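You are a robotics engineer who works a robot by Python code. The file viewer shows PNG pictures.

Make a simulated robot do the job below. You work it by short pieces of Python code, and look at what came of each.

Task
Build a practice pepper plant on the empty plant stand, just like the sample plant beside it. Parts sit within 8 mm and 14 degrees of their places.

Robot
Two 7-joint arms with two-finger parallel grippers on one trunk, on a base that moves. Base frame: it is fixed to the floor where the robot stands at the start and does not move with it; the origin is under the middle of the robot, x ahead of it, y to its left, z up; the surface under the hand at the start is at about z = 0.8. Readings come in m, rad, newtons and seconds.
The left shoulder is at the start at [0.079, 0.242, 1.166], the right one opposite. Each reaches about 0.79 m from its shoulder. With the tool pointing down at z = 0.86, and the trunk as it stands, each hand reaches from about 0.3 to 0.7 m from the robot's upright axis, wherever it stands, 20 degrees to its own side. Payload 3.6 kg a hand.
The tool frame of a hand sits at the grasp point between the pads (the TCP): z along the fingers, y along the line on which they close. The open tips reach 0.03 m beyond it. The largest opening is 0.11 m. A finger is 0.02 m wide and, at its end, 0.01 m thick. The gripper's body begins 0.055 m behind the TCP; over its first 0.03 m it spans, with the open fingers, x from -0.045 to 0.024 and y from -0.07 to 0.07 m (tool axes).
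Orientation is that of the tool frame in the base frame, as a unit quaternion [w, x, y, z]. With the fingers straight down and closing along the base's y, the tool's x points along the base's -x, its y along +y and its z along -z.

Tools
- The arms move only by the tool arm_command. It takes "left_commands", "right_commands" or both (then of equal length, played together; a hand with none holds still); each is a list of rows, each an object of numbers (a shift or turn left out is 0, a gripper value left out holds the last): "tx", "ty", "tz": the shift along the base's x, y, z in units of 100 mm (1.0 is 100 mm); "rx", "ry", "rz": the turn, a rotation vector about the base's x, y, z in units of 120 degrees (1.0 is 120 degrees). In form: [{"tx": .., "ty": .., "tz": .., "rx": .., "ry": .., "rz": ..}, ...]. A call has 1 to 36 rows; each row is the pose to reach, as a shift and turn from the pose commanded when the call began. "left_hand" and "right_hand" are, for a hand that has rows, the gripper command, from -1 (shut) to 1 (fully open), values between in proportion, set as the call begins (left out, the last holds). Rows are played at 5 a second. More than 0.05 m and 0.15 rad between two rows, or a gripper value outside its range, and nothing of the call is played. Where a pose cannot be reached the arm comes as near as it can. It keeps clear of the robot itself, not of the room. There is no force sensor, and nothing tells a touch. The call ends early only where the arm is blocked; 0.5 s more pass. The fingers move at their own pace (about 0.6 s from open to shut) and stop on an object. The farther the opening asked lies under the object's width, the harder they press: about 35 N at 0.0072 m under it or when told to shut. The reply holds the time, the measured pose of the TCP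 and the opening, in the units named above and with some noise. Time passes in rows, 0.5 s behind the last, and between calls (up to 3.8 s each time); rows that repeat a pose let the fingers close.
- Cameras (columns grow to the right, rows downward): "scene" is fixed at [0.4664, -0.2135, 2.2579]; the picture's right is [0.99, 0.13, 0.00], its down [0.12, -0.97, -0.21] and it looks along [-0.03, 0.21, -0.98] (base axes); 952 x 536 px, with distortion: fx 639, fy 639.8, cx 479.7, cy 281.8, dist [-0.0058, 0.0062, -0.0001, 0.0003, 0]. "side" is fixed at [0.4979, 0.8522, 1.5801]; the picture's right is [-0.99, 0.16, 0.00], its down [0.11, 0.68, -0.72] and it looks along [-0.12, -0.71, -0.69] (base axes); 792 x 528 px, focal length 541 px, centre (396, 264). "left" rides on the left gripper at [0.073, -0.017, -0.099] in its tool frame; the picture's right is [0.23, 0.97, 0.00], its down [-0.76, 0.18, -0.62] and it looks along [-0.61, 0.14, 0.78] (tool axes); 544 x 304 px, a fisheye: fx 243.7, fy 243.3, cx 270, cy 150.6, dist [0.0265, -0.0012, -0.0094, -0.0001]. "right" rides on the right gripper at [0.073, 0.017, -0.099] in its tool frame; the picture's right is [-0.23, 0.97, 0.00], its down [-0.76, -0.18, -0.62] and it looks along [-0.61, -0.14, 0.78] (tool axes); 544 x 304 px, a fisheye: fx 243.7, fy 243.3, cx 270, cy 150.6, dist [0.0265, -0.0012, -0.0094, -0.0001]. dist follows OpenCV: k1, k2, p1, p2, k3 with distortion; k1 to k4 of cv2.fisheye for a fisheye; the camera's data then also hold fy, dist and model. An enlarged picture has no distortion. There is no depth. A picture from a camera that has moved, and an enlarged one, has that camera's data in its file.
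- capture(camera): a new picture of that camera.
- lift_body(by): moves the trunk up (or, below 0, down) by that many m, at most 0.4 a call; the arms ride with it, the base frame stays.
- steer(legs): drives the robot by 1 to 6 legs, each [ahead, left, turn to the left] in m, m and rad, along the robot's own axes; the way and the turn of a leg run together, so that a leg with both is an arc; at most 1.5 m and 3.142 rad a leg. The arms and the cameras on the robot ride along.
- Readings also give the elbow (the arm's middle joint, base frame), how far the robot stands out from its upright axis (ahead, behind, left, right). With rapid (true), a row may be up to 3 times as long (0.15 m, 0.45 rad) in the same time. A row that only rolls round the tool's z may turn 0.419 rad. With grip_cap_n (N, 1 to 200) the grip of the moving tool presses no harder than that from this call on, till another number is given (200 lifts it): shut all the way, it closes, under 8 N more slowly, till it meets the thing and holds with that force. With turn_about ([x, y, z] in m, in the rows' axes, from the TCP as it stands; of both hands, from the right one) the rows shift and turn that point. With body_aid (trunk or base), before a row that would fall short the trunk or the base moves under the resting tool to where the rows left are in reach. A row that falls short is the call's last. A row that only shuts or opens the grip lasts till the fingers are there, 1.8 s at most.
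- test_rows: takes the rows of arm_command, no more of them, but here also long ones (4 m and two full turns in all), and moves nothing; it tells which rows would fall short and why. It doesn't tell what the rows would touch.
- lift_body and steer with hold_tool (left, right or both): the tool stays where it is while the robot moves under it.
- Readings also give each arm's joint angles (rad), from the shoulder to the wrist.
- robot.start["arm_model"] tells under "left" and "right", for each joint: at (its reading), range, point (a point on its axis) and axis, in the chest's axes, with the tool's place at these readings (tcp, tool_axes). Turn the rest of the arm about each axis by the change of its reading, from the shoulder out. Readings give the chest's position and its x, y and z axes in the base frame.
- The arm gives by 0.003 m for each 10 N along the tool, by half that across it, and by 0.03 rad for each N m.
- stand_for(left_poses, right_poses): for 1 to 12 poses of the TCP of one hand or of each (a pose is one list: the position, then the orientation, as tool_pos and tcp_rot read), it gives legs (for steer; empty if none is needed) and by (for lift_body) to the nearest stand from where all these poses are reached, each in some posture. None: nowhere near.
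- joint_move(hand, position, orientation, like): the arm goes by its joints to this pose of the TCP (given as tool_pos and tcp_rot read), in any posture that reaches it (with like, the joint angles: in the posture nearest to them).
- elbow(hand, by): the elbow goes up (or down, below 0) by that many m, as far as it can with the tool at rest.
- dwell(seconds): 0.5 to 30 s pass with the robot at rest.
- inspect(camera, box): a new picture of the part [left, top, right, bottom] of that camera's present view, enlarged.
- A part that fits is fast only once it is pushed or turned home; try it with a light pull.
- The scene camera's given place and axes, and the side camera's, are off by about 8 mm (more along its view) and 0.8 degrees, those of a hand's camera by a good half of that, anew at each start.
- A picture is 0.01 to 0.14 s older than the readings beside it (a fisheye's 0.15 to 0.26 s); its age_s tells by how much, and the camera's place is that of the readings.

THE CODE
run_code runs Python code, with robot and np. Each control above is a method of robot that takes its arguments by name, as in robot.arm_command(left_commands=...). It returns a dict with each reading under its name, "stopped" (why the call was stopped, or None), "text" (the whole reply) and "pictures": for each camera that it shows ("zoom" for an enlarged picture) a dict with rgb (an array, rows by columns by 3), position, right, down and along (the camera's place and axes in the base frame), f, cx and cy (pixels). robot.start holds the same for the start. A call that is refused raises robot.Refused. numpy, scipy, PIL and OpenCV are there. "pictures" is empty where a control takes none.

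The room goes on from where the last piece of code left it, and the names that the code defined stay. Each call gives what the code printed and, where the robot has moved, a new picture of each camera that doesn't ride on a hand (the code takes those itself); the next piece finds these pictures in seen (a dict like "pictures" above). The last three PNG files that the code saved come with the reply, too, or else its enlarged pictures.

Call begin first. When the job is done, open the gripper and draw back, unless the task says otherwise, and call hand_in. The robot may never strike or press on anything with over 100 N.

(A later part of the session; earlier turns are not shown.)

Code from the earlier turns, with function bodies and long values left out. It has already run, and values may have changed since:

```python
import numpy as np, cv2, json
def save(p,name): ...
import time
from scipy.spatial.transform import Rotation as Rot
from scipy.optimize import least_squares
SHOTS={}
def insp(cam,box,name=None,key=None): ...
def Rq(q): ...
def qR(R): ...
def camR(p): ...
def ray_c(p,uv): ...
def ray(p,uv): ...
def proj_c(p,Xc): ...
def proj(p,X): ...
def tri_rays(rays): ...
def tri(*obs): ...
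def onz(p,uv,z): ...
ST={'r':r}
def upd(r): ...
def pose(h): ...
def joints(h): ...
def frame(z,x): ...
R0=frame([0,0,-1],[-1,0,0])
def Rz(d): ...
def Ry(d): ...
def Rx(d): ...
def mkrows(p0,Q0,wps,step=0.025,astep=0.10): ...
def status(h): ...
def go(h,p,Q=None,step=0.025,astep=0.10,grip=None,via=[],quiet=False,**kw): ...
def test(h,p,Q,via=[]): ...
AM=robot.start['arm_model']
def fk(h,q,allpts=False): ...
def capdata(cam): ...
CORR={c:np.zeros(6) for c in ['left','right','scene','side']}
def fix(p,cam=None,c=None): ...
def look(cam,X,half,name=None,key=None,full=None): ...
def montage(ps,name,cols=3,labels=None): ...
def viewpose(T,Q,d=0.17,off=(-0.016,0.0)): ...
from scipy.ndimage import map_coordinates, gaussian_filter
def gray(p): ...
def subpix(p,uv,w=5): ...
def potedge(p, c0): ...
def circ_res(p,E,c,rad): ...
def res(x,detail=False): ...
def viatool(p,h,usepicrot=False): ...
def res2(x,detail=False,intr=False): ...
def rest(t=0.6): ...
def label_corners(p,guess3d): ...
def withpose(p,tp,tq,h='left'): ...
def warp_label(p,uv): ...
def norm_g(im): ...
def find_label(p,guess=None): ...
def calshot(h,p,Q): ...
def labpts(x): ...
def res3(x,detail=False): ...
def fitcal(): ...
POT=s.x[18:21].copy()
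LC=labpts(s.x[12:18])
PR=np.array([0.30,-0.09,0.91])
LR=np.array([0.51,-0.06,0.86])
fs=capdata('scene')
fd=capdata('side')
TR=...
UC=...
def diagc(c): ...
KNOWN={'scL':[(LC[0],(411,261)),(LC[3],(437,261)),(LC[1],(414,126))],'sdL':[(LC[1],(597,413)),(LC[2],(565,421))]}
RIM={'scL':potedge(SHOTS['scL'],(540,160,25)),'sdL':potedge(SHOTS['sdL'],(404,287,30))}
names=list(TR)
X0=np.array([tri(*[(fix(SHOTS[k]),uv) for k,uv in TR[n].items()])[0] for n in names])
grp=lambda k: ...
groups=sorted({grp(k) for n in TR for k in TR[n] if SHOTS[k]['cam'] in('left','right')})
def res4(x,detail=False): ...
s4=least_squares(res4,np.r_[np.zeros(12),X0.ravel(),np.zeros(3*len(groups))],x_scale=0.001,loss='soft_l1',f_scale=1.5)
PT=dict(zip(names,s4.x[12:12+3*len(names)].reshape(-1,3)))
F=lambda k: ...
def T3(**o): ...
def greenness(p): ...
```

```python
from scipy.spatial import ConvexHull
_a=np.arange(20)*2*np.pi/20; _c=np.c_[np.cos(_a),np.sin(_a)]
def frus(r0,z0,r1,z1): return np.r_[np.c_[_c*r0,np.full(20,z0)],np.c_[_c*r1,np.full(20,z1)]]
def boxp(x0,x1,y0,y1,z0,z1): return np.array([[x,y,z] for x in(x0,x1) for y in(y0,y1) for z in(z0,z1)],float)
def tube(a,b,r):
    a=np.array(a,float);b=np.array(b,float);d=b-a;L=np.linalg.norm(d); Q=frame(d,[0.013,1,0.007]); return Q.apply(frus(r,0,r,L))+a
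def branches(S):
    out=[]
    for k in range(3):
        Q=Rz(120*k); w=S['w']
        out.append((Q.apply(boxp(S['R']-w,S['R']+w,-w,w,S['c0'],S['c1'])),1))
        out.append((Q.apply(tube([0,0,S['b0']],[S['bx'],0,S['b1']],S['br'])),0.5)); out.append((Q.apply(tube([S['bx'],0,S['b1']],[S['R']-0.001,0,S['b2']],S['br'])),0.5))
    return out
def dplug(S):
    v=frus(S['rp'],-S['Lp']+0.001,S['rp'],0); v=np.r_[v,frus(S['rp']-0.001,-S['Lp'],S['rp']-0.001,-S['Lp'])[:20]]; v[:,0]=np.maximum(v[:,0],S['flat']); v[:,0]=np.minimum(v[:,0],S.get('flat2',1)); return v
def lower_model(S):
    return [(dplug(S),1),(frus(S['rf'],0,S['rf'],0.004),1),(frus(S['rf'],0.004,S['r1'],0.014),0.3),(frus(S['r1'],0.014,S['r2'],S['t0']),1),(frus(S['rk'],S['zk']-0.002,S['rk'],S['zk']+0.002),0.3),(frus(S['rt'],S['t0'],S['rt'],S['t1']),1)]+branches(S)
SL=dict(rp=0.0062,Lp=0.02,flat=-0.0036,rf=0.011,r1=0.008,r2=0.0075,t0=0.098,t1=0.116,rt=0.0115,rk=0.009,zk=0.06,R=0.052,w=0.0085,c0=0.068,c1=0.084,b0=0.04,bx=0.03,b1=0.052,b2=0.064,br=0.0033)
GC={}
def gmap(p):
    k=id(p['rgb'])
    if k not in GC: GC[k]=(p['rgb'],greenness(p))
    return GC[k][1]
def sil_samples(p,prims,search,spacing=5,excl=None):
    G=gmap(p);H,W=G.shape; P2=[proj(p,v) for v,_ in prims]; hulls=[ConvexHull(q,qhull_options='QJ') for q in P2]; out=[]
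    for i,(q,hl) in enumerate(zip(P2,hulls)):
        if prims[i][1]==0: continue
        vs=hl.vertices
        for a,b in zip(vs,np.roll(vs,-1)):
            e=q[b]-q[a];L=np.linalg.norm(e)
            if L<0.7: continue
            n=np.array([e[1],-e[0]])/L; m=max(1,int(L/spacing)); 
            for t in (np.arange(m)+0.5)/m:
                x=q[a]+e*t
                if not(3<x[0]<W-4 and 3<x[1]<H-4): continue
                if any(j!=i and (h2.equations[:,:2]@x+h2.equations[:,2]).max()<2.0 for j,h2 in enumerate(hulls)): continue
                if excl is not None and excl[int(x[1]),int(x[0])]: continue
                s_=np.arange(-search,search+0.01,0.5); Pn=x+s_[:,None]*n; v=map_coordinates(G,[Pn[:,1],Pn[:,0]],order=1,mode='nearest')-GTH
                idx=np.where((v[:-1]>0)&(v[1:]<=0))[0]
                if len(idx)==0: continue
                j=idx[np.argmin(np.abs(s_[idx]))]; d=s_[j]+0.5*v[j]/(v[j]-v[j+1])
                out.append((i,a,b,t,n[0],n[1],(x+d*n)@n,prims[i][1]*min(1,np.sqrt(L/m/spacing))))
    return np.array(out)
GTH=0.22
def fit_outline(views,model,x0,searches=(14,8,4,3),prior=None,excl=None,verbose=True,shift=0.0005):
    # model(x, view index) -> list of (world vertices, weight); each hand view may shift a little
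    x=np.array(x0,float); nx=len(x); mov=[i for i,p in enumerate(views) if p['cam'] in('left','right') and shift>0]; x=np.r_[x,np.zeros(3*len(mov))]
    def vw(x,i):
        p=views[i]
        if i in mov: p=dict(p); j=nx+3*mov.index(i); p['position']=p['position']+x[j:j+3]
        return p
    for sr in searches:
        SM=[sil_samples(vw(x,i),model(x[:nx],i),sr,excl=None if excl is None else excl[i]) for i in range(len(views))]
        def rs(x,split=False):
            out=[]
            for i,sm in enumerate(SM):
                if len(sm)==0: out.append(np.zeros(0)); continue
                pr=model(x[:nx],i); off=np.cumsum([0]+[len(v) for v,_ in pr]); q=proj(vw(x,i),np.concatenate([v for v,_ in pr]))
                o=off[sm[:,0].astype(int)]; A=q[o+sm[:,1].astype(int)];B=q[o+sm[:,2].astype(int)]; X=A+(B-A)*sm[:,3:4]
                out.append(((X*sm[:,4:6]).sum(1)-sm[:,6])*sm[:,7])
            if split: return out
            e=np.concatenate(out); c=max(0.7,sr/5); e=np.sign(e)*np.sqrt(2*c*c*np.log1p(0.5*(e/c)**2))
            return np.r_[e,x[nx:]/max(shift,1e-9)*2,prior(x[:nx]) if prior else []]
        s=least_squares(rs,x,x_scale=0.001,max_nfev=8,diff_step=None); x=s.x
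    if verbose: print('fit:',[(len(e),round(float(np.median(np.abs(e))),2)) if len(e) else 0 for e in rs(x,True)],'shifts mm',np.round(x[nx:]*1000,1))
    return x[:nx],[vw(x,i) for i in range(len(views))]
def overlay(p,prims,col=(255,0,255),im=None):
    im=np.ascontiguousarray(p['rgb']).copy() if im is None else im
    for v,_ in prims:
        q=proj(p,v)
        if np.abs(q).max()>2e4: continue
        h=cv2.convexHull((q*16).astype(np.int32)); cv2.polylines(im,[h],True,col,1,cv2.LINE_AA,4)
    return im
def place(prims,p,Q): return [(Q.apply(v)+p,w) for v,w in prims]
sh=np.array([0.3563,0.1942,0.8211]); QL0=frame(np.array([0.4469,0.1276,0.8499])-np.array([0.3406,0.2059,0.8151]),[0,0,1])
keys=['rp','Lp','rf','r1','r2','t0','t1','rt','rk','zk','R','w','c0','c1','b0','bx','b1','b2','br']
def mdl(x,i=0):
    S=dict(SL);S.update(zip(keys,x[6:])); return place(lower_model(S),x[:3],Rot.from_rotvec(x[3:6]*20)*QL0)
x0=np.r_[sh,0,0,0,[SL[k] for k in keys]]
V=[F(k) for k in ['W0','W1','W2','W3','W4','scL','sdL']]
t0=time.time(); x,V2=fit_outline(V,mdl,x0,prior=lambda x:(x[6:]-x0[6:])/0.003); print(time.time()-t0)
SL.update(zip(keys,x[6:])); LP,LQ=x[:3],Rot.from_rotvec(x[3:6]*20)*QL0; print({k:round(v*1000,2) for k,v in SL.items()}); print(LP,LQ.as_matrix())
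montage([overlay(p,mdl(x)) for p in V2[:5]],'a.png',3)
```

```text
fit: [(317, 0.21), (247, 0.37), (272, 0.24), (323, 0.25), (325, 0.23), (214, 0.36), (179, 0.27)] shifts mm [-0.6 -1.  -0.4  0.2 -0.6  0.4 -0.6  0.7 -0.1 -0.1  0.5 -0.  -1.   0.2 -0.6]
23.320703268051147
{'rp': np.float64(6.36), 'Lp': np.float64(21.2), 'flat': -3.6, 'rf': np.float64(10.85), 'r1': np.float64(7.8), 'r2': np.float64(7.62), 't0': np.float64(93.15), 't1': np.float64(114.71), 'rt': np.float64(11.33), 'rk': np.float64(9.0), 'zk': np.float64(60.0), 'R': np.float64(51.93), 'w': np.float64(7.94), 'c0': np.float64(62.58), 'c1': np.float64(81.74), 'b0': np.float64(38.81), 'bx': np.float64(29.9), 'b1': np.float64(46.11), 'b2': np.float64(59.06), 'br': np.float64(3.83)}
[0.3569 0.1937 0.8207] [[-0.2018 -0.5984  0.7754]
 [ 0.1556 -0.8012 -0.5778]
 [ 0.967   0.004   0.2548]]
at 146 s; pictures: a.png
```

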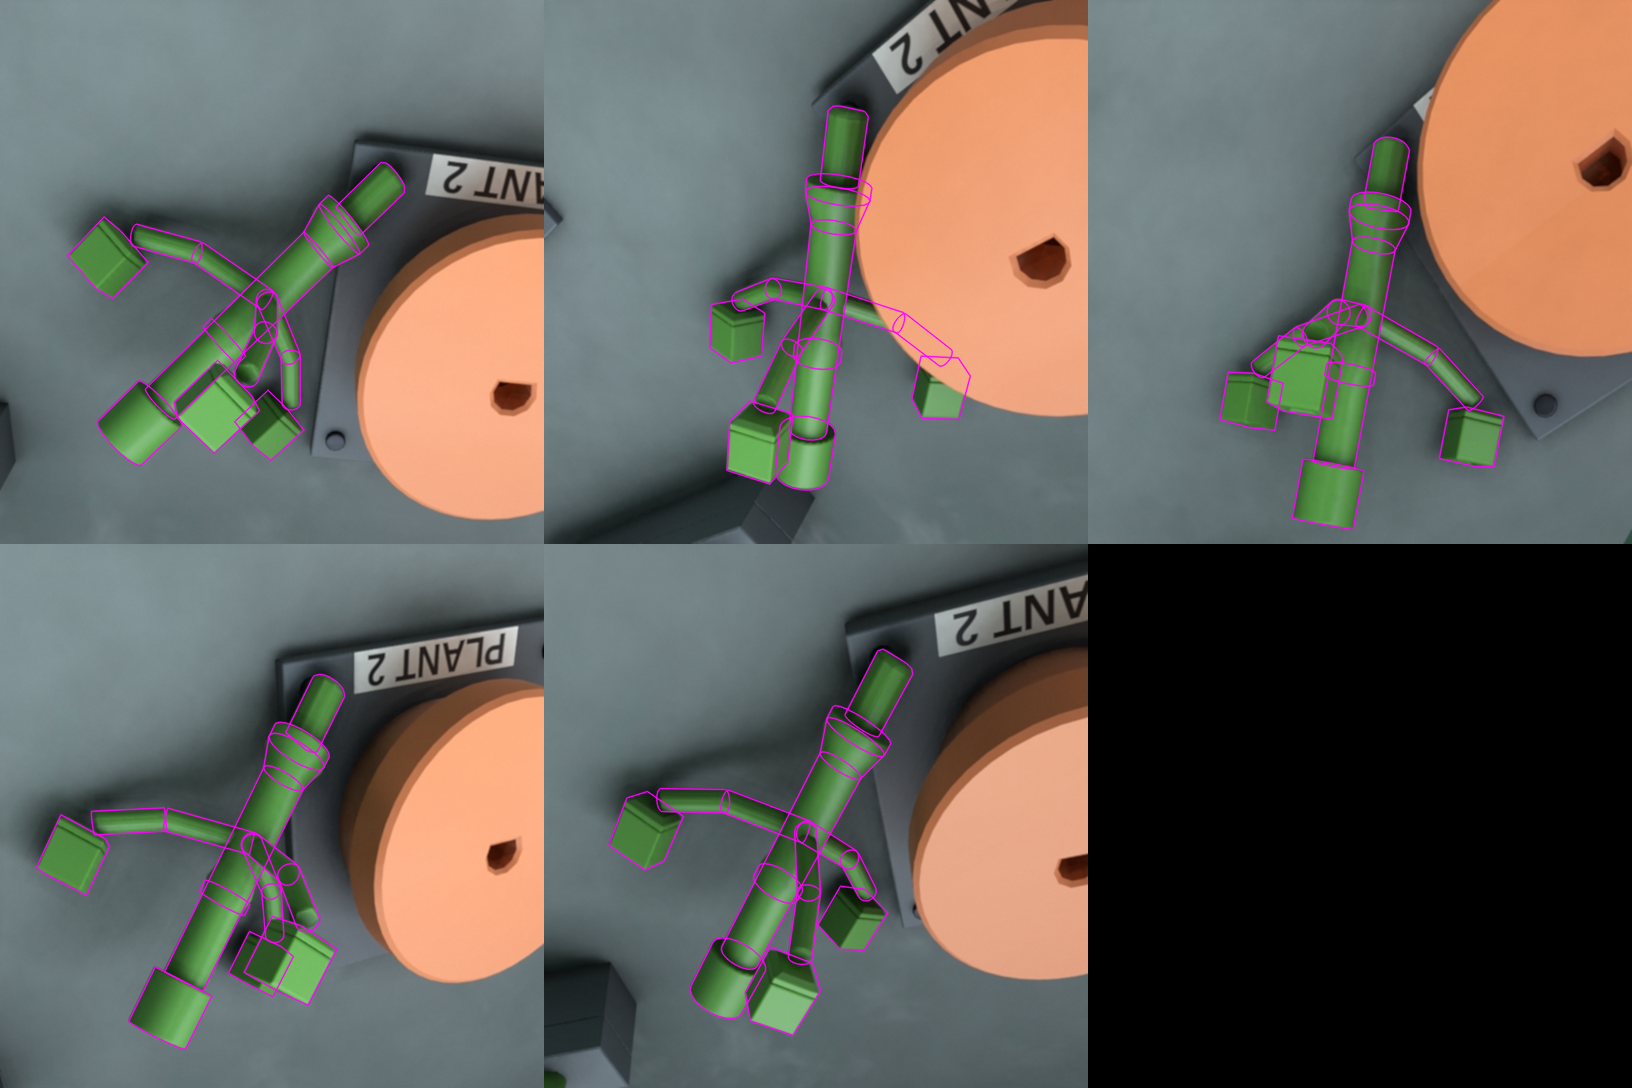

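```python
def upper_model(S):
    w=S['wt']
    return [(dplug(S),1),(frus(S['rf'],0,S['rf'],0.004),1),(frus(S['rf'],0.004,S['r1'],0.014),0.3),(frus(S['r1'],0.014,S['r2'],S['t0']),1),(frus(S['rk'],S['zk']-0.002,S['rk'],S['zk']+0.002),0.3),(boxp(-w,w,-w,w,S['t0'],S['t1']),1)]+branches(S)
SU=dict(SL); SU.update(flat=-1,flat2=0.0036,wt=0.008,t0=0.096,t1=0.115)
keysU=['r1','r2','t0','t1','wt','R','w','c0','c1','b0','b1','b2','rf']
def mdlU(x,i=0):
    S=dict(SU);S.update(zip(keysU,x[6:])); return place(upper_model(S),x[:3],Rot.from_rotvec(x[3:6]*20)*Rz(28.4))
x0=np.r_[0.3256,0.4818,0.8215,0,0,0,[SU[k] for k in keysU]]
V=[F(k) for k in ['U3','U4','U2','scU','sdU']]
x,V2=fit_outline(V,mdlU,x0,searches=(8,4,3),prior=lambda x:(x[6:]-x0[6:])/0.003)
SU.update(zip(keysU,x[6:])); UP,UQ=x[:3],Rot.from_rotvec(x[3:6]*20)*Rz(28.4); print({k:round(float(v)*1000,2) for k,v in SU.items()}); print(UP,UQ.as_euler('ZYX',degrees=True))
montage([overlay(p,mdlU(x)) for p in V2[:2]],'a.png',3)
def hand_boxes(h,w):
    sy=-1 if h=='left' else 1; a=w/2
    return [(-.01,.01,a,a+.011,-.0,.03),(-.01,.01,-a-.011,-a,-.0,.03),(-.012,.012,a,a+.017,-.055,0.0),(-.012,.012,-a-.017,-a,-.055,0.0),
      (-.024,.024,-.07,.07,-.072,-.055),(-.027,.027,-.066,.066,-.115,-.072),(-.05,-.024,-.022,.022,-.125,-.06),(-.04,.04,-.04,.04,-.235,-.112),(.03,.085,sy*.017-.016,sy*.017+.01,-.135,-.115),(.06,.098,sy*.017-.02,sy*.017+.02,-.13,-.088)]
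def hand_prims(h,p=None,Q=None,w=None):
    if p is None: p,Q=pose(h)
    if w is None: w=ST['r'][h+'_gripper_width']
    return place([(boxp(*b),1) for b in hand_boxes(h,w)],p,Q)
pl,Ql=pose('left'); pr,Qr=pose('right')
a=F(look('side',pl+[0,0,0.07],0.13)); b=F(look('side',pr+[0,0,0.07],0.13)); c=F(look('scene',pl+[0,0,0.04],0.1)); d=F(look('scene',pr+[0,0,0.04],0.1))
montage([overlay(a,hand_prims('left')),overlay(c,hand_prims('left')),overlay(d,hand_prims('right'))],'b.png',2)
```

```text
fit: [(263, 0.23), (325, 0.23), (175, 0.1), (226, 0.18), (276, 0.2)] shifts mm [ 1.  -0.9  0.2 -0.5  0.1 -0.2 -0.1 -0.7 -0.3]
{'rp': 6.36, 'Lp': 21.2, 'flat': -1000.0, 'rf': 11.09, 'r1': 7.48, 'r2': 7.73, 't0': 96.05, 't1': 113.62, 'rt': 11.33, 'rk': 9.0, 'zk': 60.0, 'R': 51.76, 'w': 7.95, 'c0': 63.29, 'c1': 80.72, 'b0': 37.78, 'bx': 29.9, 'b1': 45.28, 'b2': 58.34, 'br': 3.83, 'flat2': 3.6, 'wt': 7.98}
[0.3256 0.4812 0.8233] [28.3118  0.0926 -0.1251]
at 146 s; pictures: a.png, b.png
```

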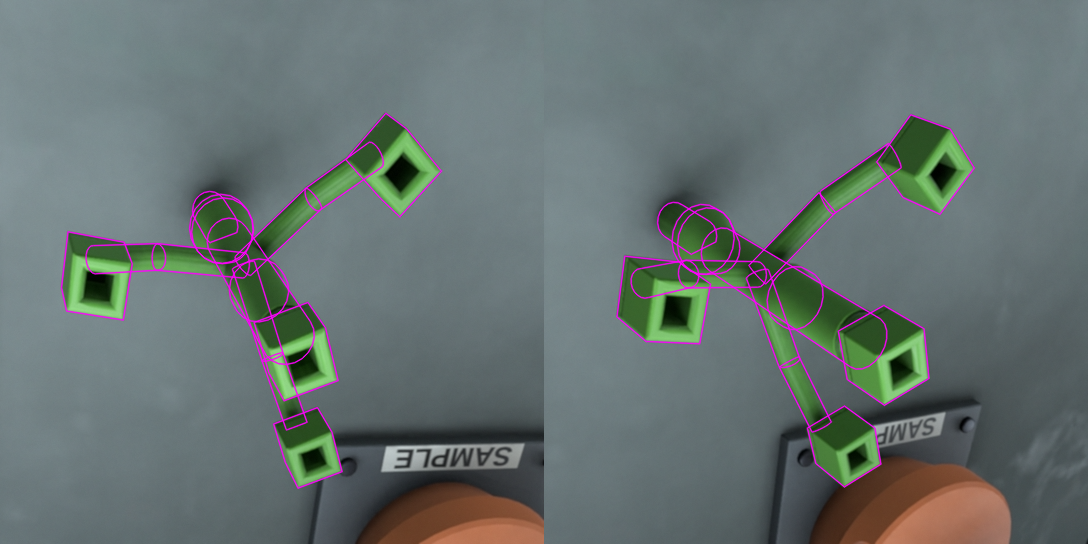

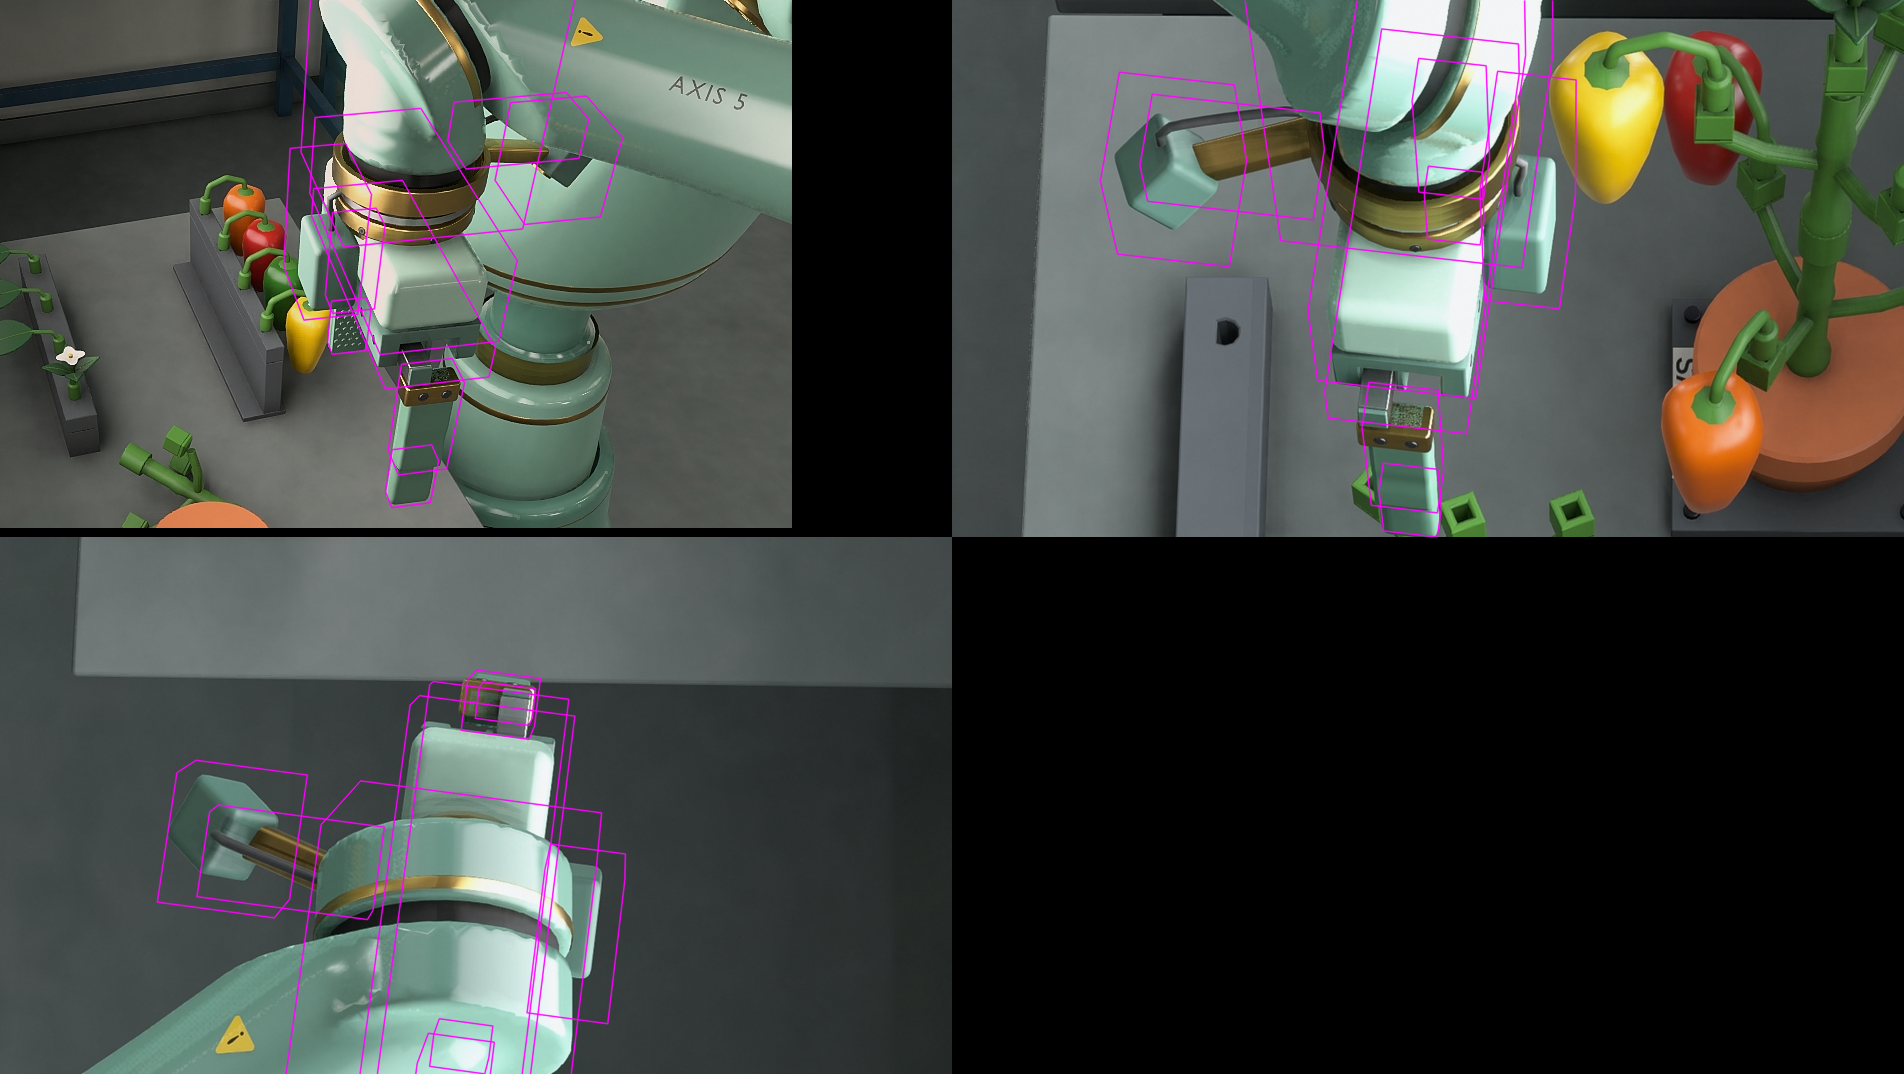

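```python
uy=Rz(6.5).apply([0,1,0]); ux=Rz(6.5).apply([1,0,0])
pc=(PT['pr1']+PT['pr2']+PT['pr3']+PT['pr4'])/4; lc=(PT['lr1']+PT['lr2']+PT['lr3']+PT['lr4'])/4; print(pc,lc)
RACK={n:np.r_[(pc+uy*o)[:2],0.8902] for n,o in zip(['yellow','green','red','orange'],[0.105,0.035,-0.035,-0.105])}
RACK.update({n:np.r_[(lc+uy*o)[:2],0.85] for n,o in zip(['flower','leaf1','leaf2','leaf3'],[0.105,0.035,-0.035,-0.105])}); print(RACK)
def inplane(k,uv,P0):
    o,d=ray(F(k),uv); t=((P0-o)@uy)/(d@uy); X=o+d*t; return np.round(np.array([(X-P0)@ux,X[2]-P0[2]])*1000,1)
print('orange',[inplane('sdP',uv,RACK['orange']) for uv in [(316,183),(317,156),(322,130),(361,112),(396,119),(401,136),(392,270)]])
print('leaf3',[inplane('sdQ',uv,RACK['leaf3']) for uv in [(375,672),(372,648-0),(359,635),(322,633),(175,682)] for uv in [(uv[0],uv[1]-528)]])
print('flower',[inplane('sdQ',(u,v-528),RACK['flower']) for u,v in [(456,936),(455,909),(453,885),(448,853),(388,876),(510,854),(418,859),(478,846)]])
fd=capdata('side'); fs=capdata('scene')
a=look('side',RACK['flower']+[0,0,0.03],0.04,None,'sdF',fd); b=look('side',RACK['red']+[-0.02,0,0.01],0.06,None,'sdR',fd); c=look('side',RACK['leaf2']+[0.03,0,0.02],0.06,None,'sdLf',fd); d=look('side',[0.469,0.622,1.11],0.06,None,'sdSF',fd)
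montage([a,b,c,d],'a.png',2)
```

```text
[ 0.3078 -0.081   0.8902] [ 0.4957 -0.06    0.8499]
{'yellow': array([0.296 , 0.0234, 0.8902]), 'green': array([ 0.3039, -0.0462,  0.8902]), 'red': array([ 0.3118, -0.1157,  0.8902]), 'orange': array([ 0.3197, -0.1853,  0.8902]), 'flower': array([0.4838, 0.0443, 0.85  ]), 'leaf1': array([ 0.4917, -0.0253,  0.85  ]), 'leaf2': array([ 0.4997, -0.0948,  0.85  ]), 'leaf3': array([ 0.5076, -0.1644,  0.85  ])}
orange [array([-0.8,  1.8]), array([-1.3, 17.8]), array([-4. , 32.5]), array([-24.5,  39.4]), array([-43.2,  32.2]), array([-46.1,  21.7]), array([-43.2, -60.4])]
leaf3 [array([0.9, 1.8]), array([ 0.9, 16.8]), array([ 6.6, 25.9]), array([24.9, 30.7]), array([101. ,  15.9])]
flower [array([0.7, 0.8]), array([-0.2, 16.9]), array([-0.4, 31.1]), array([ 0.2, 49.9]), array([27.6, 43.1]), array([-27.2,  42.9]), array([13.6, 49.6]), array([-13.3,  50.7])]
at 146 s; pictures: a.png
```

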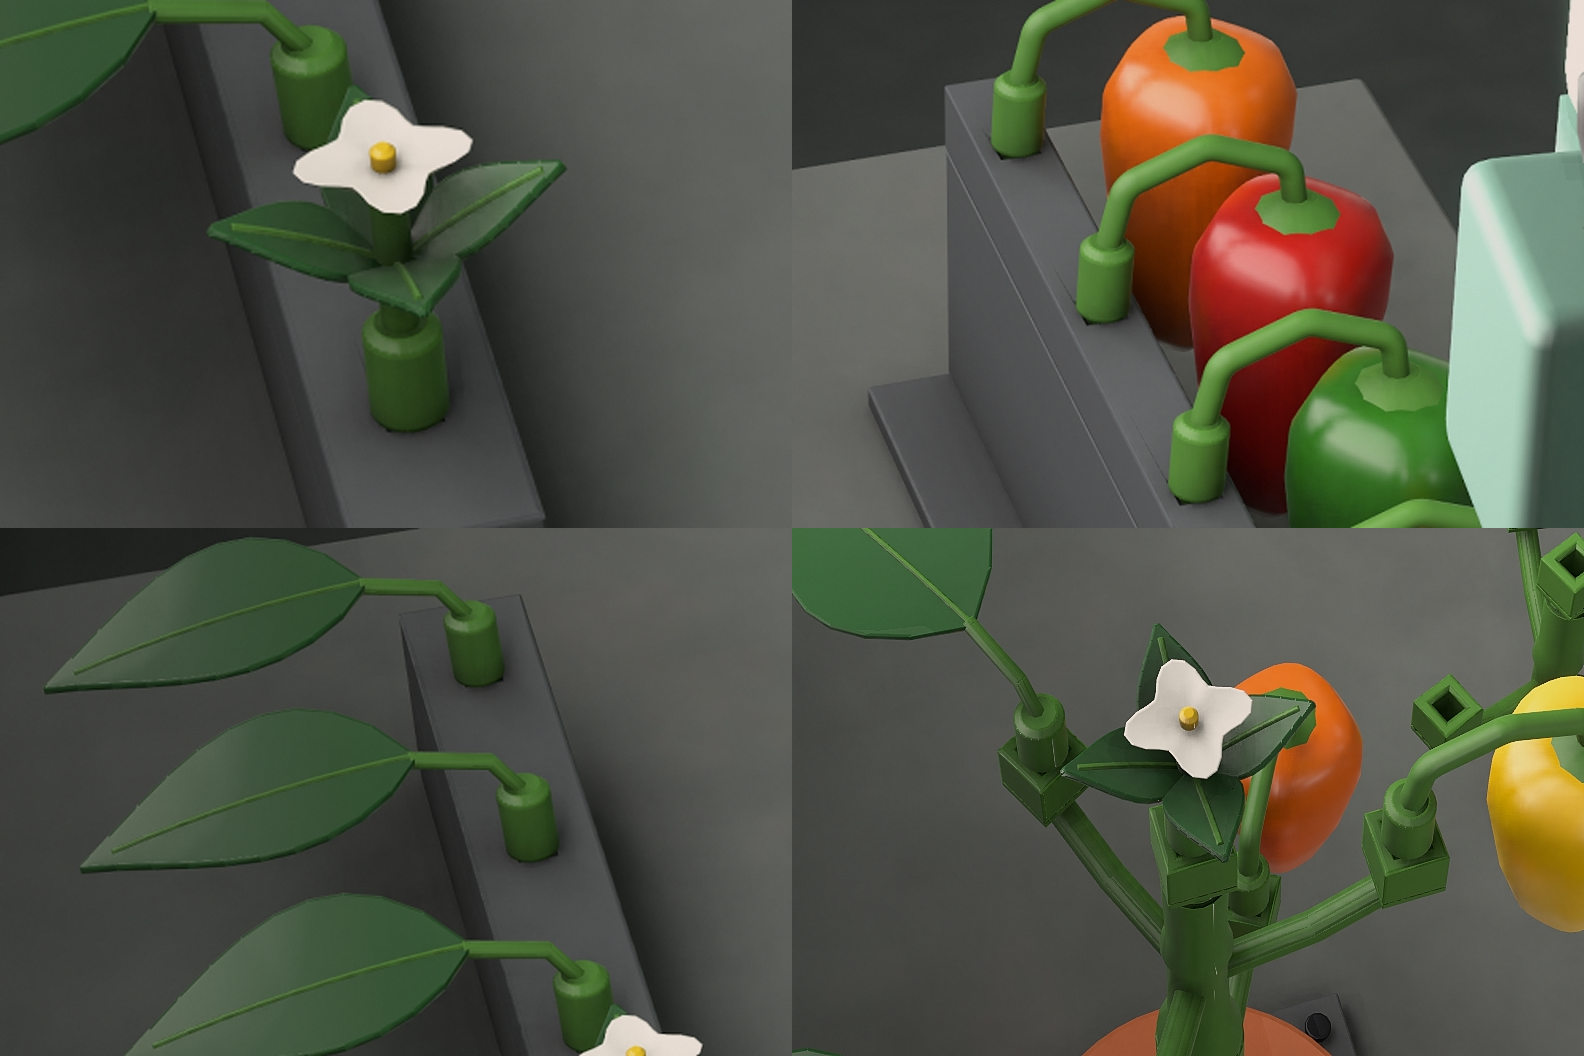

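```python
SP=dict(rc=0.0062,hc=0.0178,pw=0.0035,Lp=0.014)
def collar(S=SP): return [(np.r_[frus(S['rc'],0.001,S['rc'],S['hc']-0.0015),frus(S['rc']-0.001,0,S['rc']-0.0015,S['hc'])],1),(boxp(-S['pw'],S['pw'],-S['pw'],S['pw'],-S['Lp'],0),1)]
PEP=[(0,0.017),(0.003,0.0325),(0.023,0.040),(0.042,0.033),(0.045,0.022)]
def pepper_model(S=SP,path=None):
    path=path or PEP
    out=collar(S)+[(tube([a[0],0,a[1]],[b[0],0,b[1]],0.003),0.7) for a,b in zip(path[:-1],path[1:])]
    out.append((np.r_[frus(0.018,0.022,0.024,0.008),frus(0.019,-0.03,0.007,-0.06)]+[0.045,0,0],0)); return out
LEF=[(0,0.017),(0.006,0.026),(0.024,0.031)]
def leaf_model(S=SP,path=None):
    path=path or LEF
    out=collar(S)+[(tube([a[0],0,a[1]],[b[0],0,b[1]],0.0018),0.7) for a,b in zip(path[:-1],path[1:])]
    out.append((np.array([[x,s*y,z+dz] for x,y,z in[(0.024,0.001,0.031),(0.035,0.016,0.031),(0.055,0.025,0.029),(0.078,0.018,0.024),(0.101,0.001,0.016)] for s in(-1,1) for dz in(-0.001,0.001)]),0)); return out
def flower_model(S=SP):
    out=collar(S)+[(frus(0.003,0.017,0.003,0.045),0.5),(frus(0.003,0.043,0.0135,0.052),0)]
    for k in range(4): out.append((Rz(90*k).apply(np.array([[x,s*y,z+dz] for x,y,z in[(0.002,0.001,0.031),(0.008,0.007,0.034),(0.015,0.0075,0.037),(0.0278,0.0005,0.043)] for s in(-1,1) for dz in(-0.001,0.001)])),0))
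    return out
def cloud(prims,d=0.003):
    out=[]
    for v,_ in prims:
        h=ConvexHull(v,qhull_options='QJ'); out.append(v)
        for tr in h.simplices:
            a,b,c=v[tr]; n=int(np.ceil(max(np.linalg.norm(a-b),np.linalg.norm(a-c),np.linalg.norm(b-c))/d))
            if n<2: continue
            i,j=np.meshgrid(np.arange(n+1),np.arange(n+1)); m=i+j<=n; out.append(a+np.outer(i[m]/n,b-a)+np.outer(j[m]/n,c-a))
    X=np.concatenate(out); _,ix=np.unique(np.round(X/(d*0.7)).astype(int),axis=0,return_index=True); return X[ix]
QT=Rz(6.5); SAMP=np.array([0.4692,0.6219,0.8609])
MODEL={'lower':lower_model(SL),'upper':upper_model(SU),'flower':flower_model()}
for n in ['yellow','green','red','orange']: MODEL[n]=pepper_model()
for n in ['leaf1','leaf2','leaf3']: MODEL[n]=leaf_model()
LCL={n:cloud(m) for n,m in MODEL.items()}
WHERE={'lower':(LP,LQ),'upper':(UP,UQ)}
for n in RACK: WHERE[n]=(RACK[n],Rz(186.5) if n in('yellow','green','red','orange') else QT)
HL=0.1142; HC=0.0812; RB=0.0519
def plant(P0):
    W={'lower':(P0,QT),'upper':(P0+[0,0,HL],Rz(186.5)),'flower':(P0+[0,0,2*HL],QT)}
    for n,a,z in [('leaf1',0,0),('red',120,0),('orange',240,0),('yellow',180,HL),('leaf2',60,HL),('leaf3',300,HL)]:
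        Q=Rz(6.5+a); W[n]=(P0+Q.apply([RB,0,HC+z]),Q)
    return W
GOAL=plant(POT); SW=plant(SAMP)
def standm(P): return place([(frus(0.054,-0.025,0.054,0),1),(frus(0.04,-0.053,0.047,-0.025),1),(boxp(-.064,.064,-.064,.064,-0.061,-0.049),1)],P,QT)
STAT={'pot':cloud(standm(POT),0.004),'sample':np.concatenate([cloud(standm(SAMP),0.006)]+[SW[n][1].apply(LCL[n])+SW[n][0] for n in SW]),
 'prack':cloud(place([(boxp(-.009,.009,-.135,.135,-.09,0),1),(boxp(-.01,.03,-.135,.135,-.09,-.085),1)],np.r_[pc[:2],0.8902],QT),0.004),'lrack':cloud(place([(boxp(-.015,.015,-.135,.135,-.05,0),1)],np.r_[lc[:2],0.85],QT),0.004)}
def obstacles(skip=()):
    O={k:v for k,v in STAT.items() if k not in skip}
    for n,(p,Q) in WHERE.items():
        if n not in skip: O[n]=Q.apply(LCL[n])+p
    return O
from scipy.spatial import cKDTree
HN=['tip+','tip-','fin+','fin-','rail','body','box','wrist','arm','cam']
def clear(h,p,Q,w,skip=(),held=None,O=None,top=3):
    O=O or obstacles(skip); B=np.array(hand_boxes(h,w)); out=[]; Qm=Q.as_matrix()
    for n,X in O.items():
        if np.linalg.norm(X.mean(0)-p)>0.55: continue
        Xl=(X-p)@Qm; best=(9,'')
        for nm,b in zip(HN,B):
            if nm=='wrist': q=np.c_[np.hypot(Xl[:,0],Xl[:,1])-0.045,np.maximum(b[4]-Xl[:,2],Xl[:,2]-b[5])]
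            else: q=np.maximum(b[0::2]-Xl,Xl-b[1::2])
            d=(np.linalg.norm(np.maximum(q,0),axis=1)+np.minimum(q.max(1),0)).min()
            if d<best[0]: best=(d,nm)
        out.append((round(best[0]*1000,1),n,best[1]))
        if held is not None and n!=held[0]:
            Y=(Q*held[2]).apply(LCL[held[0]][::2])+p+Q.apply(held[1])
            if np.linalg.norm(X.mean(0)-Y.mean(0))<0.35: out.append((round(cKDTree(X).query(Y)[0].min()*1000,1),n,'HELD'))
    zs=min((Q.apply(boxp(*b))+p)[:,2].min() for b in B); out.append((round((zs-0.801)*1000,1),'table',''))
    return [(float(a),b,c) for a,b,c in sorted(out)[:top]]
def clearpath(h,wps,w,skip=(),held=None,start=None):
    O=obstacles(tuple(skip)+((held[0],) if held else ())); pp,QQ=start or pose(h); worst=[]
    for p,Q in wps:
        p=np.array(p,float); rv=(Q*QQ.inv()).as_rotvec(); n=max(1,int(np.ceil(max(np.linalg.norm(p-pp)/0.012,np.linalg.norm(rv)/0.1))))
        worst.append(min(clear(h,pp+(p-pp)*i/n,Rot.from_rotvec(rv*i/n)*QQ,w,held=held,O=O,top=1)[0] for i in range(1,n+1))); pp,QQ=p,Q
    return worst
# check the sample against the predicted plant
ims=[]
for k in ['S0','S1','S2']:
    im=None
    for n in SW: im=overlay(F(k),place(MODEL[n],*SW[n]),im=im)
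    ims.append(im)
montage(ims,'a.png')
def lower_grasp(th,zc=0.104,over=0.013):
    t=np.radians(th); Qs=frame([-np.cos(t),0,-np.sin(t)],[np.sin(t),0,-np.cos(t)]); ps=np.array([0,0,zc])-Qs.apply([0,0,0.03-over]); return ps,Qs
for th in (35,45,55,65):
    ps,Qs=lower_grasp(th); p=LP+LQ.apply(ps); Q=LQ*Qs; p2=POT+QT.apply(ps); Q2=QT*Qs
    print(th,p,clear('left',p,Q,0.05,top=4))
    print('   ',test('left',p2,Q2,via=[(p+[0,0,0.15],Q),(p,Q),(p+[0,0,0.15],Q),(p2+[0,0,0.08],Rz(-90)*R0),(p2+[0,0,0.08],Q2)]))
```

```text
35 [0.4423 0.1301 0.8632] [(8.6, 'flower', 'box'), (13.6, 'lower', 'tip-'), (30.4, 'table', ''), (40.9, 'pot', 'tip+')]
Traceback (most recent call last):
  File "code34", line 85, in <module>
    print('   ',test('left',p2,Q2,via=[(p+[0,0,0.15],Q),(p,Q),(p+[0,0,0.15],Q),(p2+[0,0,0.08],Rz(-90)*R0),(p2+[0,0,0.08],Q2)]))
                ~~~~^^^^^^^^^^^^^^^^^^^^^^^^^^^^^^^^^^^^^^^^^^^^^^^^^^^^^^^^^^^^^^^^^^^^^^^^^^^^^^^^^^^^^^^^^^^^^^^^^^^^^^^^^^
  File "code7", line 44, in test
    r=robot.test_rows(**{h+'_commands':rows}); return r['text']
Refused: the rows must be a list of 1 to 36 entries
at 146 s; pictures: a.png
```

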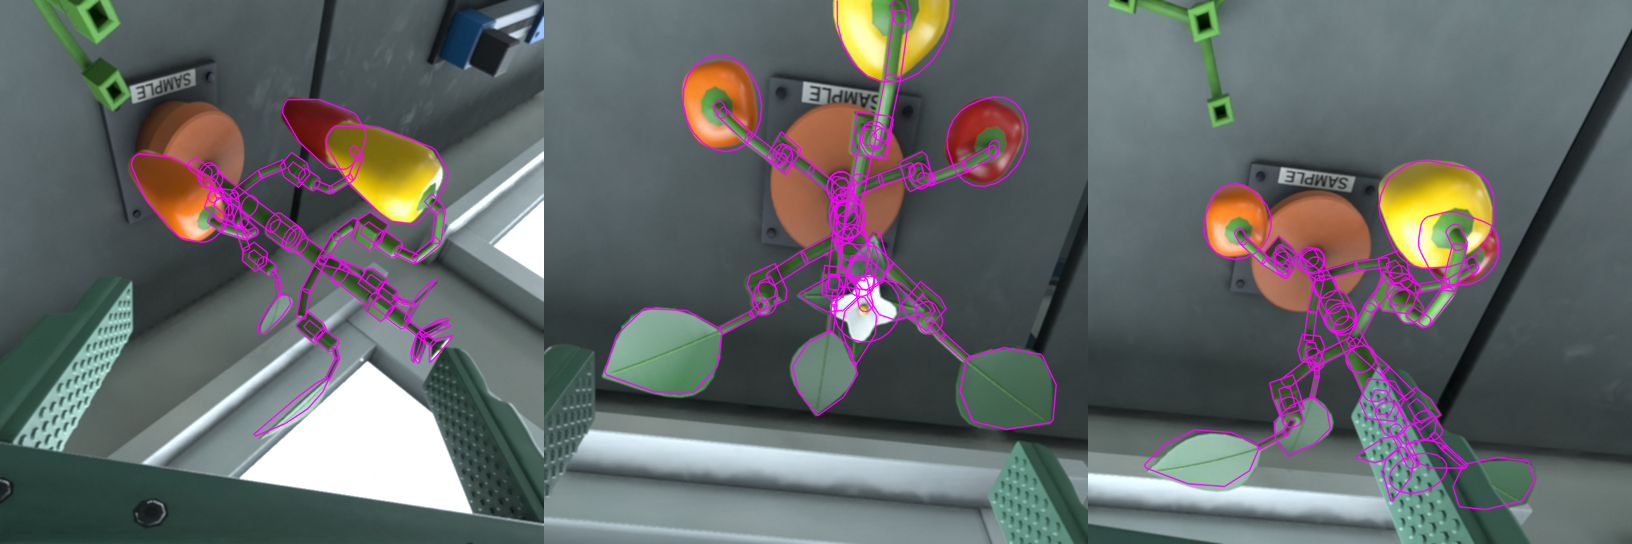

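```python
def test(h,p,Q,via=[]):
    p0,Q0=pose(h)
    for st,ast in [(0.045,0.14),(0.09,0.3),(0.2,0.6)]:
        rows=mkrows(p0,Q0,list(via)+[(p,Q)],st,ast)
        if len(rows)<=36: break
    return robot.test_rows(**{h+'_commands':rows})['text']
def lower_grasp(th,phi=0,zc=0.104,over=0.013):
    t=np.radians(th); Qs=Rz(phi)*frame([-np.cos(t),0,-np.sin(t)],[np.sin(t),0,-np.cos(t)]); ps=np.array([0,0,zc])-Qs.apply([0,0,0.03-over]); return ps,Qs
for phi in (0,-20,-35):
  for th in (30,45,55):
    ps,Qs=lower_grasp(th,phi); p=LP+LQ.apply(ps); Q=LQ*Qs; p2=POT+QT.apply(ps); Q2=QT*Qs
    print(phi,th,p,clear('left',p,Q,0.045,top=4))
    print('   ',test('left',p2,Q2,via=[(p+[0,0,0.15],Q),(p,Q),(p+[0,0,0.15],Q),(p2+[0,0,0.1],Rz(-90)*R0),(p2+[0,0,0.06],Q2)])[:330])
```

```text
0 30 [0.4412 0.131  0.8636] [(11.2, 'lower', 'tip-'), (14.9, 'flower', 'box'), (30.9, 'table', ''), (42.0, 'pot', 'tip+')]
    left hand would fall short: row 17, 18, 19 (row 17: joint 5 at its end (1 is at the shoulder); short by 0.003 m and 0.209 rad; another posture of the arm reaches the last pose; with body_aid the robot looks for a place from which the rows are in reach)
0 45 [0.4444 0.1285 0.8619] [(1.5, 'flower', 'box'), (11.2, 'lower', 'tip-'), (29.8, 'table', ''), (37.6, 'lrack', 'fin-')]
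    every row is in reach
0 55 [0.4464 0.127  0.8602] [(-2.8, 'flower', 'body'), (11.2, 'lower', 'tip+'), (23.8, 'lrack', 'box'), (29.7, 'table', '')]
    left hand would fall short: row 7, 8 (row 7: the arm is stretched; short by 0.056 m and 0.0 rad; another posture of the arm reaches the last pose; with body_aid the robot looks for a place from which the rows are in reach)
-20 30 [0.4444 0.1348 0.8627] [(11.2, 'lower', 'tip+'), (20.8, 'table', ''), (26.1, 'flower', 'box'), (41.3, 'pot', 'tip+')]
    left hand would fall short: row 16, 17, 18, 19 (row 16: joint 5 at its end (1 is at the shoulder); short by 0.001 m and 0.087 rad; another posture of the arm reaches the last pose; with body_aid the robot looks for a place from which the rows are in reach)
-20 45 [0.447  0.1317 0.8612] [(11.2, 'lower', 'tip-'), (11.8, 'flower', 'box'), (19.7, 'table', ''), (40.4, 'pot', 'tip+')]
    left hand would fall short: row 6, 19, 20 (row 6: the arm is stretched; short by 0.027 m and 0.0 rad; another posture of the arm reaches the last pose; with body_aid the robot looks for a place from which the rows are in reach)
-20 55 [0.4485 0.1296 0.8596] [(8.5, 'flower', 'rail'), (11.2, 'lower', 'tip+'), (19.6, 'table', ''), (27.3, 'lrack', 'box')]
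    left hand would fall short: row 6, 7, 8, 20, 21 (row 6: the arm is stretched; short by 0.02 m and 0.0 rad; another posture of the arm reaches the last pose; with body_aid the robot looks for a place from which the rows are in reach)
-35 30 [0.4468 0.1373 0.861 ] [(11.2, 'lower', 'tip+'), (15.2, 'table', ''), (35.5, 'flower', 'box'), (44.5, 'pot', 'tip+')]
    left hand would fall short: row 18, 19, 20, 21 (row 18: joint 5 at its end (1 is at the shoulder); short by 0.003 m and 0.209 rad; another posture of the arm reaches the last pose; with body_aid the robot looks for a place from which the rows are in reach)
-35 45 [0.449  0.1337 0.8598] [(11.2, 'lower', 'tip-'), (14.1, 'table', ''), (18.5, 'flower', 'box'), (42.0, 'lrack', 'box')]
    left hand would fall short: row 5, 6, 7, 19, 20, 21 (row 5: the arm is stretched; short by 0.005 m and 0.0 rad; another posture of the arm reaches the last pose; with body_aid the robot looks for a place from which the rows are in reach)
-35 55 [0.4501 0.1312 0.8585] [(11.2, 'flower', 'box'), (11.2, 'lower', 'tip+'), (13.9, 'table', ''), (27.8, 'lrack', 'box')]
    left hand would fall short: row 5, 6, 7, 8, 9, 10, 11, 12, 13, 14, 15, 16, 17, 18, 19, 20, 21, 22 (row 5: joint 5 at its end (1 is at the shoulder); short by 0.039 m and 0.14 rad; another posture of the arm reaches the last pose; with body_aid the robot looks for a place from which the rows are in reach)
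at 146 s; pictures: scene, side
```

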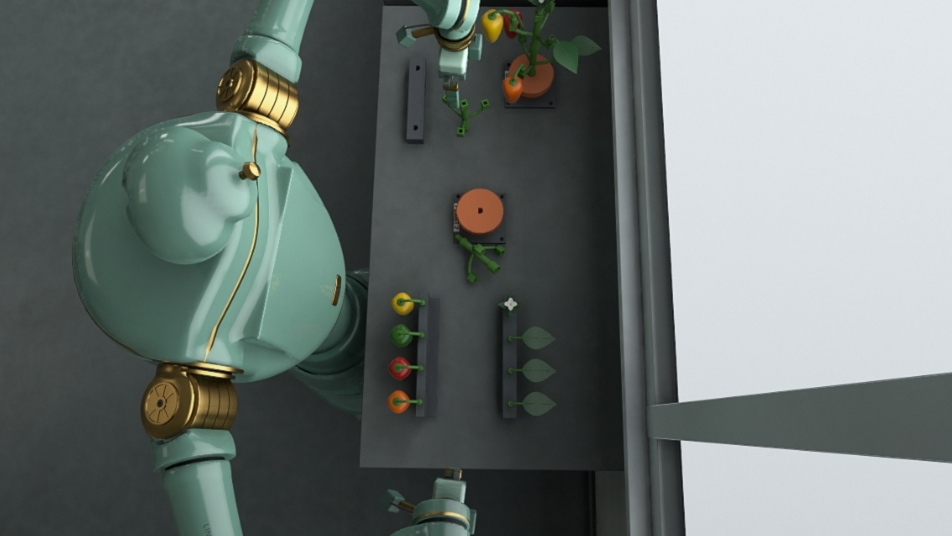

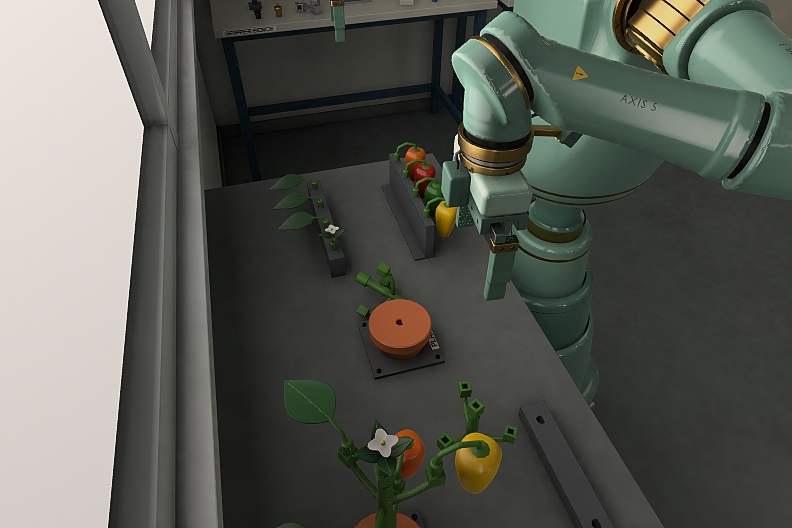

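```python
def chest_at(lift):
    s=lift/0.15; c=np.array([0.059,0.0005,1.169])*(1-s)+np.array([0.0202,0,1.3285])*s; return c,Ry(9.46*(1-s)+2.94*s).as_matrix()
def chest_now(): return np.array(ST['r']['chest position']),np.array(ST['r']['chest axes']).T
_AX={h:np.array(AM[h]['axis'])/np.linalg.norm(AM[h]['axis'],axis=1)[:,None] for h in AM}
def _rod(a,t):
    K=np.array([[0,-a[2],a[1]],[a[2],0,-a[0]],[-a[1],a[0],0]]); return np.eye(3)+np.sin(t)*K+(1-np.cos(t))*K@K
def fkj(h,q,ch):
    m=AM[h]; Rm=ch[1].copy(); t=ch[0].copy(); pts=[];axs=[]
    for i in range(7):
        a=_AX[h][i];c=np.array(m['point'][i]); pts.append(Rm@c+t); axs.append(Rm@a); Ri=_rod(a,q[i]-m['at'][i]); t=t+Rm@(c-Ri@c); Rm=Rm@Ri
    p=Rm@np.array(m['tcp'])+t; pts=np.array(pts);axs=np.array(axs)
    return p,Rm@np.array(m['tool_axes']).T,pts,np.r_[np.cross(axs,p-pts).T,axs.T]
def ik(h,p,Q,q0,ch,it=60,center=0.3):
    lo,hi=np.array(AM[h]['range']).T; q=np.array(q0,float); Qm=Q.as_matrix(); Wt=np.diag([1,1,1,.25,.25,.25])
    for k in range(it):
        pp,Rm,pts,J=fkj(h,q,ch); e=Wt@np.r_[p-pp,Rot.from_matrix(Qm@Rm.T).as_rotvec()]; J=Wt@J
        Ji=J.T@np.linalg.inv(J@J.T+1e-4*np.eye(6)); g=(np.exp(-(q-lo)/0.25)-np.exp(-(hi-q)/0.25))*(center if k<it-12 else 0)
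        dq=Ji@e+(np.eye(7)-Ji@J)@g; dq*=min(1,0.3/np.abs(dq).max()); q=np.clip(q+dq,lo,hi)
    pp,Rm,pts,J=fkj(h,q,ch); err=np.linalg.norm(Wt@np.r_[p-pp,Rot.from_matrix(Qm@Rm.T).as_rotvec()])
    return q,err,np.minimum(q-lo,hi-q).min(),pts
def iktrack(h,wps,ch=None,q0=None,show=True):
    ch=ch or chest_now(); q=joints(h) if q0 is None else q0; pp,Rm,_,_=fkj(h,q,ch); QQ=Rot.from_matrix(Rm); out=[]
    for p,Q in wps:
        rv=(Q*QQ.inv()).as_rotvec(); n=max(1,int(np.ceil(max(np.linalg.norm(p-pp)/0.08,np.linalg.norm(rv)/0.35))))
        for i in range(1,n+1): q,err,mg,pts=ik(h,pp+(np.array(p)-pp)*i/n,Rot.from_rotvec(rv*i/n)*QQ,q,ch,it=20 if i<n else 40)
        out.append((q,err,mg,pts[3])); pp,QQ=np.array(p),Q
        if show: print('   q',np.round(q,2),'err',round(err*1000,1),'margin',round(mg,2),'elbow',np.round(pts[3],2))
    return out
for lift in (0.0,0.07):
  for phi,th in [(0,30),(0,38),(-20,38),(-20,45),(-35,45),(-35,55)]:
    ps,Qs=lower_grasp(th,phi); p=LP+LQ.apply(ps); Q=LQ*Qs; p2=POT+QT.apply(ps); Q2=QT*Qs
    o=iktrack('left',[(p+[0,0,0.15],Q),(p,Q),(p+[0,0,0.15],Q),(p2+[0,0,0.1],Rz(-90)*R0),(p2+[0,0,0.06],Q2),(p2,Q2)],chest_at(lift),show=False)
    print(lift,phi,th,[(round(e*1000,1),round(float(m),2)) for _,e,m,_ in o],np.round(o[1][0],2),np.round(o[-1][0],2),np.round(o[-1][3],2))
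```

```text
0.0 0 30 [(np.float64(0.0), 0.26), (np.float64(0.0), 0.7), (np.float64(0.0), 0.26), (np.float64(0.0), 0.32), (np.float64(423.6), 0.0), (np.float64(296.6), 0.0)] [ 1.55  0.47 -1.7   1.68  2.16 -1.95  1.22] [ 2.2   0.31 -2.57  1.22  2.86 -2.46 -1.73] [0.36 0.32 1.28]
0.0 0 38 [(np.float64(0.0), 0.11), (np.float64(0.0), 0.54), (np.float64(0.0), 0.11), (np.float64(0.0), 0.32), (np.float64(270.5), 0.0), (np.float64(146.7), 0.0)] [ 1.57  0.39 -1.75  1.54  2.33 -2.06  1.23] [ 2.06  0.64 -2.29  1.45  2.86 -2.27 -1.64] [0.33 0.41 1.23]
0.0 -20 38 [(np.float64(12.0), 0.0), (np.float64(0.0), 0.39), (np.float64(11.9), 0.0), (np.float64(0.0), 0.32), (np.float64(215.5), 0.0), (np.float64(126.0), 0.0)] [ 1.46  0.44 -1.6   1.41  2.47 -2.09  0.89] [ 2.12  0.45 -2.43  1.49  2.86 -2.26 -1.92] [0.35 0.36 1.26]
0.0 -20 45 [(np.float64(60.2), 0.0), (np.float64(0.0), 0.26), (np.float64(60.2), 0.0), (np.float64(0.0), 0.31), (np.float64(138.6), 0.0), (np.float64(63.5), 0.0)] [ 1.49  0.35 -1.67  1.29  2.61 -2.22  0.92] [ 2.08  0.6  -2.26  1.61  2.86 -2.2  -1.83] [0.34 0.4  1.24]
0.0 -35 45 [(np.float64(125.8), 0.0), (np.float64(0.0), 0.1), (np.float64(125.8), 0.0), (np.float64(0.0), 0.32), (np.float64(99.0), 0.0), (np.float64(36.4), 0.0)] [ 1.43  0.35 -1.6   1.14  2.76 -2.33  0.73] [ 2.11  0.52 -2.29  1.67  2.86 -2.2  -1.98] [0.35 0.38 1.25]
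0.0 -35 55 [(np.float64(371.7), 0.0), (np.float64(36.8), 0.0), (np.float64(374.6), 0.0), (np.float64(0.0), 0.31), (np.float64(35.3), 0.0), (np.float64(0.0), 0.06)] [ 1.48  0.2  -1.76  0.95  2.86 -2.53  0.78] [ 2.05  0.68 -2.09  1.8   2.8  -2.17 -1.88] [0.33 0.42 1.23]
0.07 0 30 [(np.float64(0.0), 0.48), (np.float64(0.0), 0.81), (np.float64(0.0), 0.48), (np.float64(0.0), 0.39), (np.float64(321.9), 0.0), (np.float64(204.2), 0.0)] [ 1.29  0.41 -1.63  1.47  1.96 -1.9   1.07] [ 1.76  0.45 -2.32  1.07  2.86 -2.49 -1.66] [0.35 0.36 1.24]
0.07 0 38 [(np.float64(0.0), 0.32), (np.float64(0.0), 0.71), (np.float64(0.0), 0.32), (np.float64(0.0), 0.39), (np.float64(147.8), 0.0), (np.float64(75.7), 0.0)] [ 1.31  0.31 -1.66  1.3   2.11 -2.04  1.08] [ 1.62  0.65 -1.96  1.28  2.86 -2.35 -1.57] [0.32 0.41 1.21]
0.07 -20 38 [(np.float64(0.0), 0.17), (np.float64(0.0), 0.59), (np.float64(0.0), 0.17), (np.float64(0.0), 0.39), (np.float64(125.7), 0.0), (np.float64(61.3), 0.0)] [ 1.23  0.33 -1.5   1.14  2.27 -2.08  0.72] [ 1.72  0.5  -2.16  1.31  2.86 -2.35 -1.82] [0.35 0.37 1.24]
0.07 -20 45 [(np.float64(0.0), 0.02), (np.float64(0.0), 0.48), (np.float64(0.0), 0.02), (np.float64(0.0), 0.38), (np.float64(58.8), 0.0), (np.float64(4.6), 0.0)] [ 1.25  0.23 -1.55  0.98  2.38 -2.23  0.75] [ 1.69  0.61 -2.01  1.44  2.86 -2.28 -1.77] [0.33 0.4  1.23]
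0.07 -35 45 [(np.float64(48.9), 0.0), (np.float64(0.0), 0.35), (np.float64(48.9), 0.0), (np.float64(0.0), 0.38), (np.float64(30.7), 0.0), (np.float64(0.0), 0.06)] [ 1.19  0.17 -1.43  0.74  2.52 -2.39  0.54] [ 1.74  0.53 -2.09  1.5   2.8  -2.28 -1.92] [0.34 0.38 1.24]
0.07 -35 55 [(np.float64(158.4), 0.0), (np.float64(1.6), 0.16), (np.float64(213.9), 0.0), (np.float64(980.9), 0.0), (np.float64(836.0), 0.0), (np.float64(878.5), 0.0)] [ 1.21 -0.14 -1.36  0.19  2.46 -2.66  0.45] [ 2.97 -0.4  -1.18  0.03  2.03 -2.06 -3.  ] [0.13 0.1  1.51]
at 146 s; pictures: none, as the robot has not moved
```

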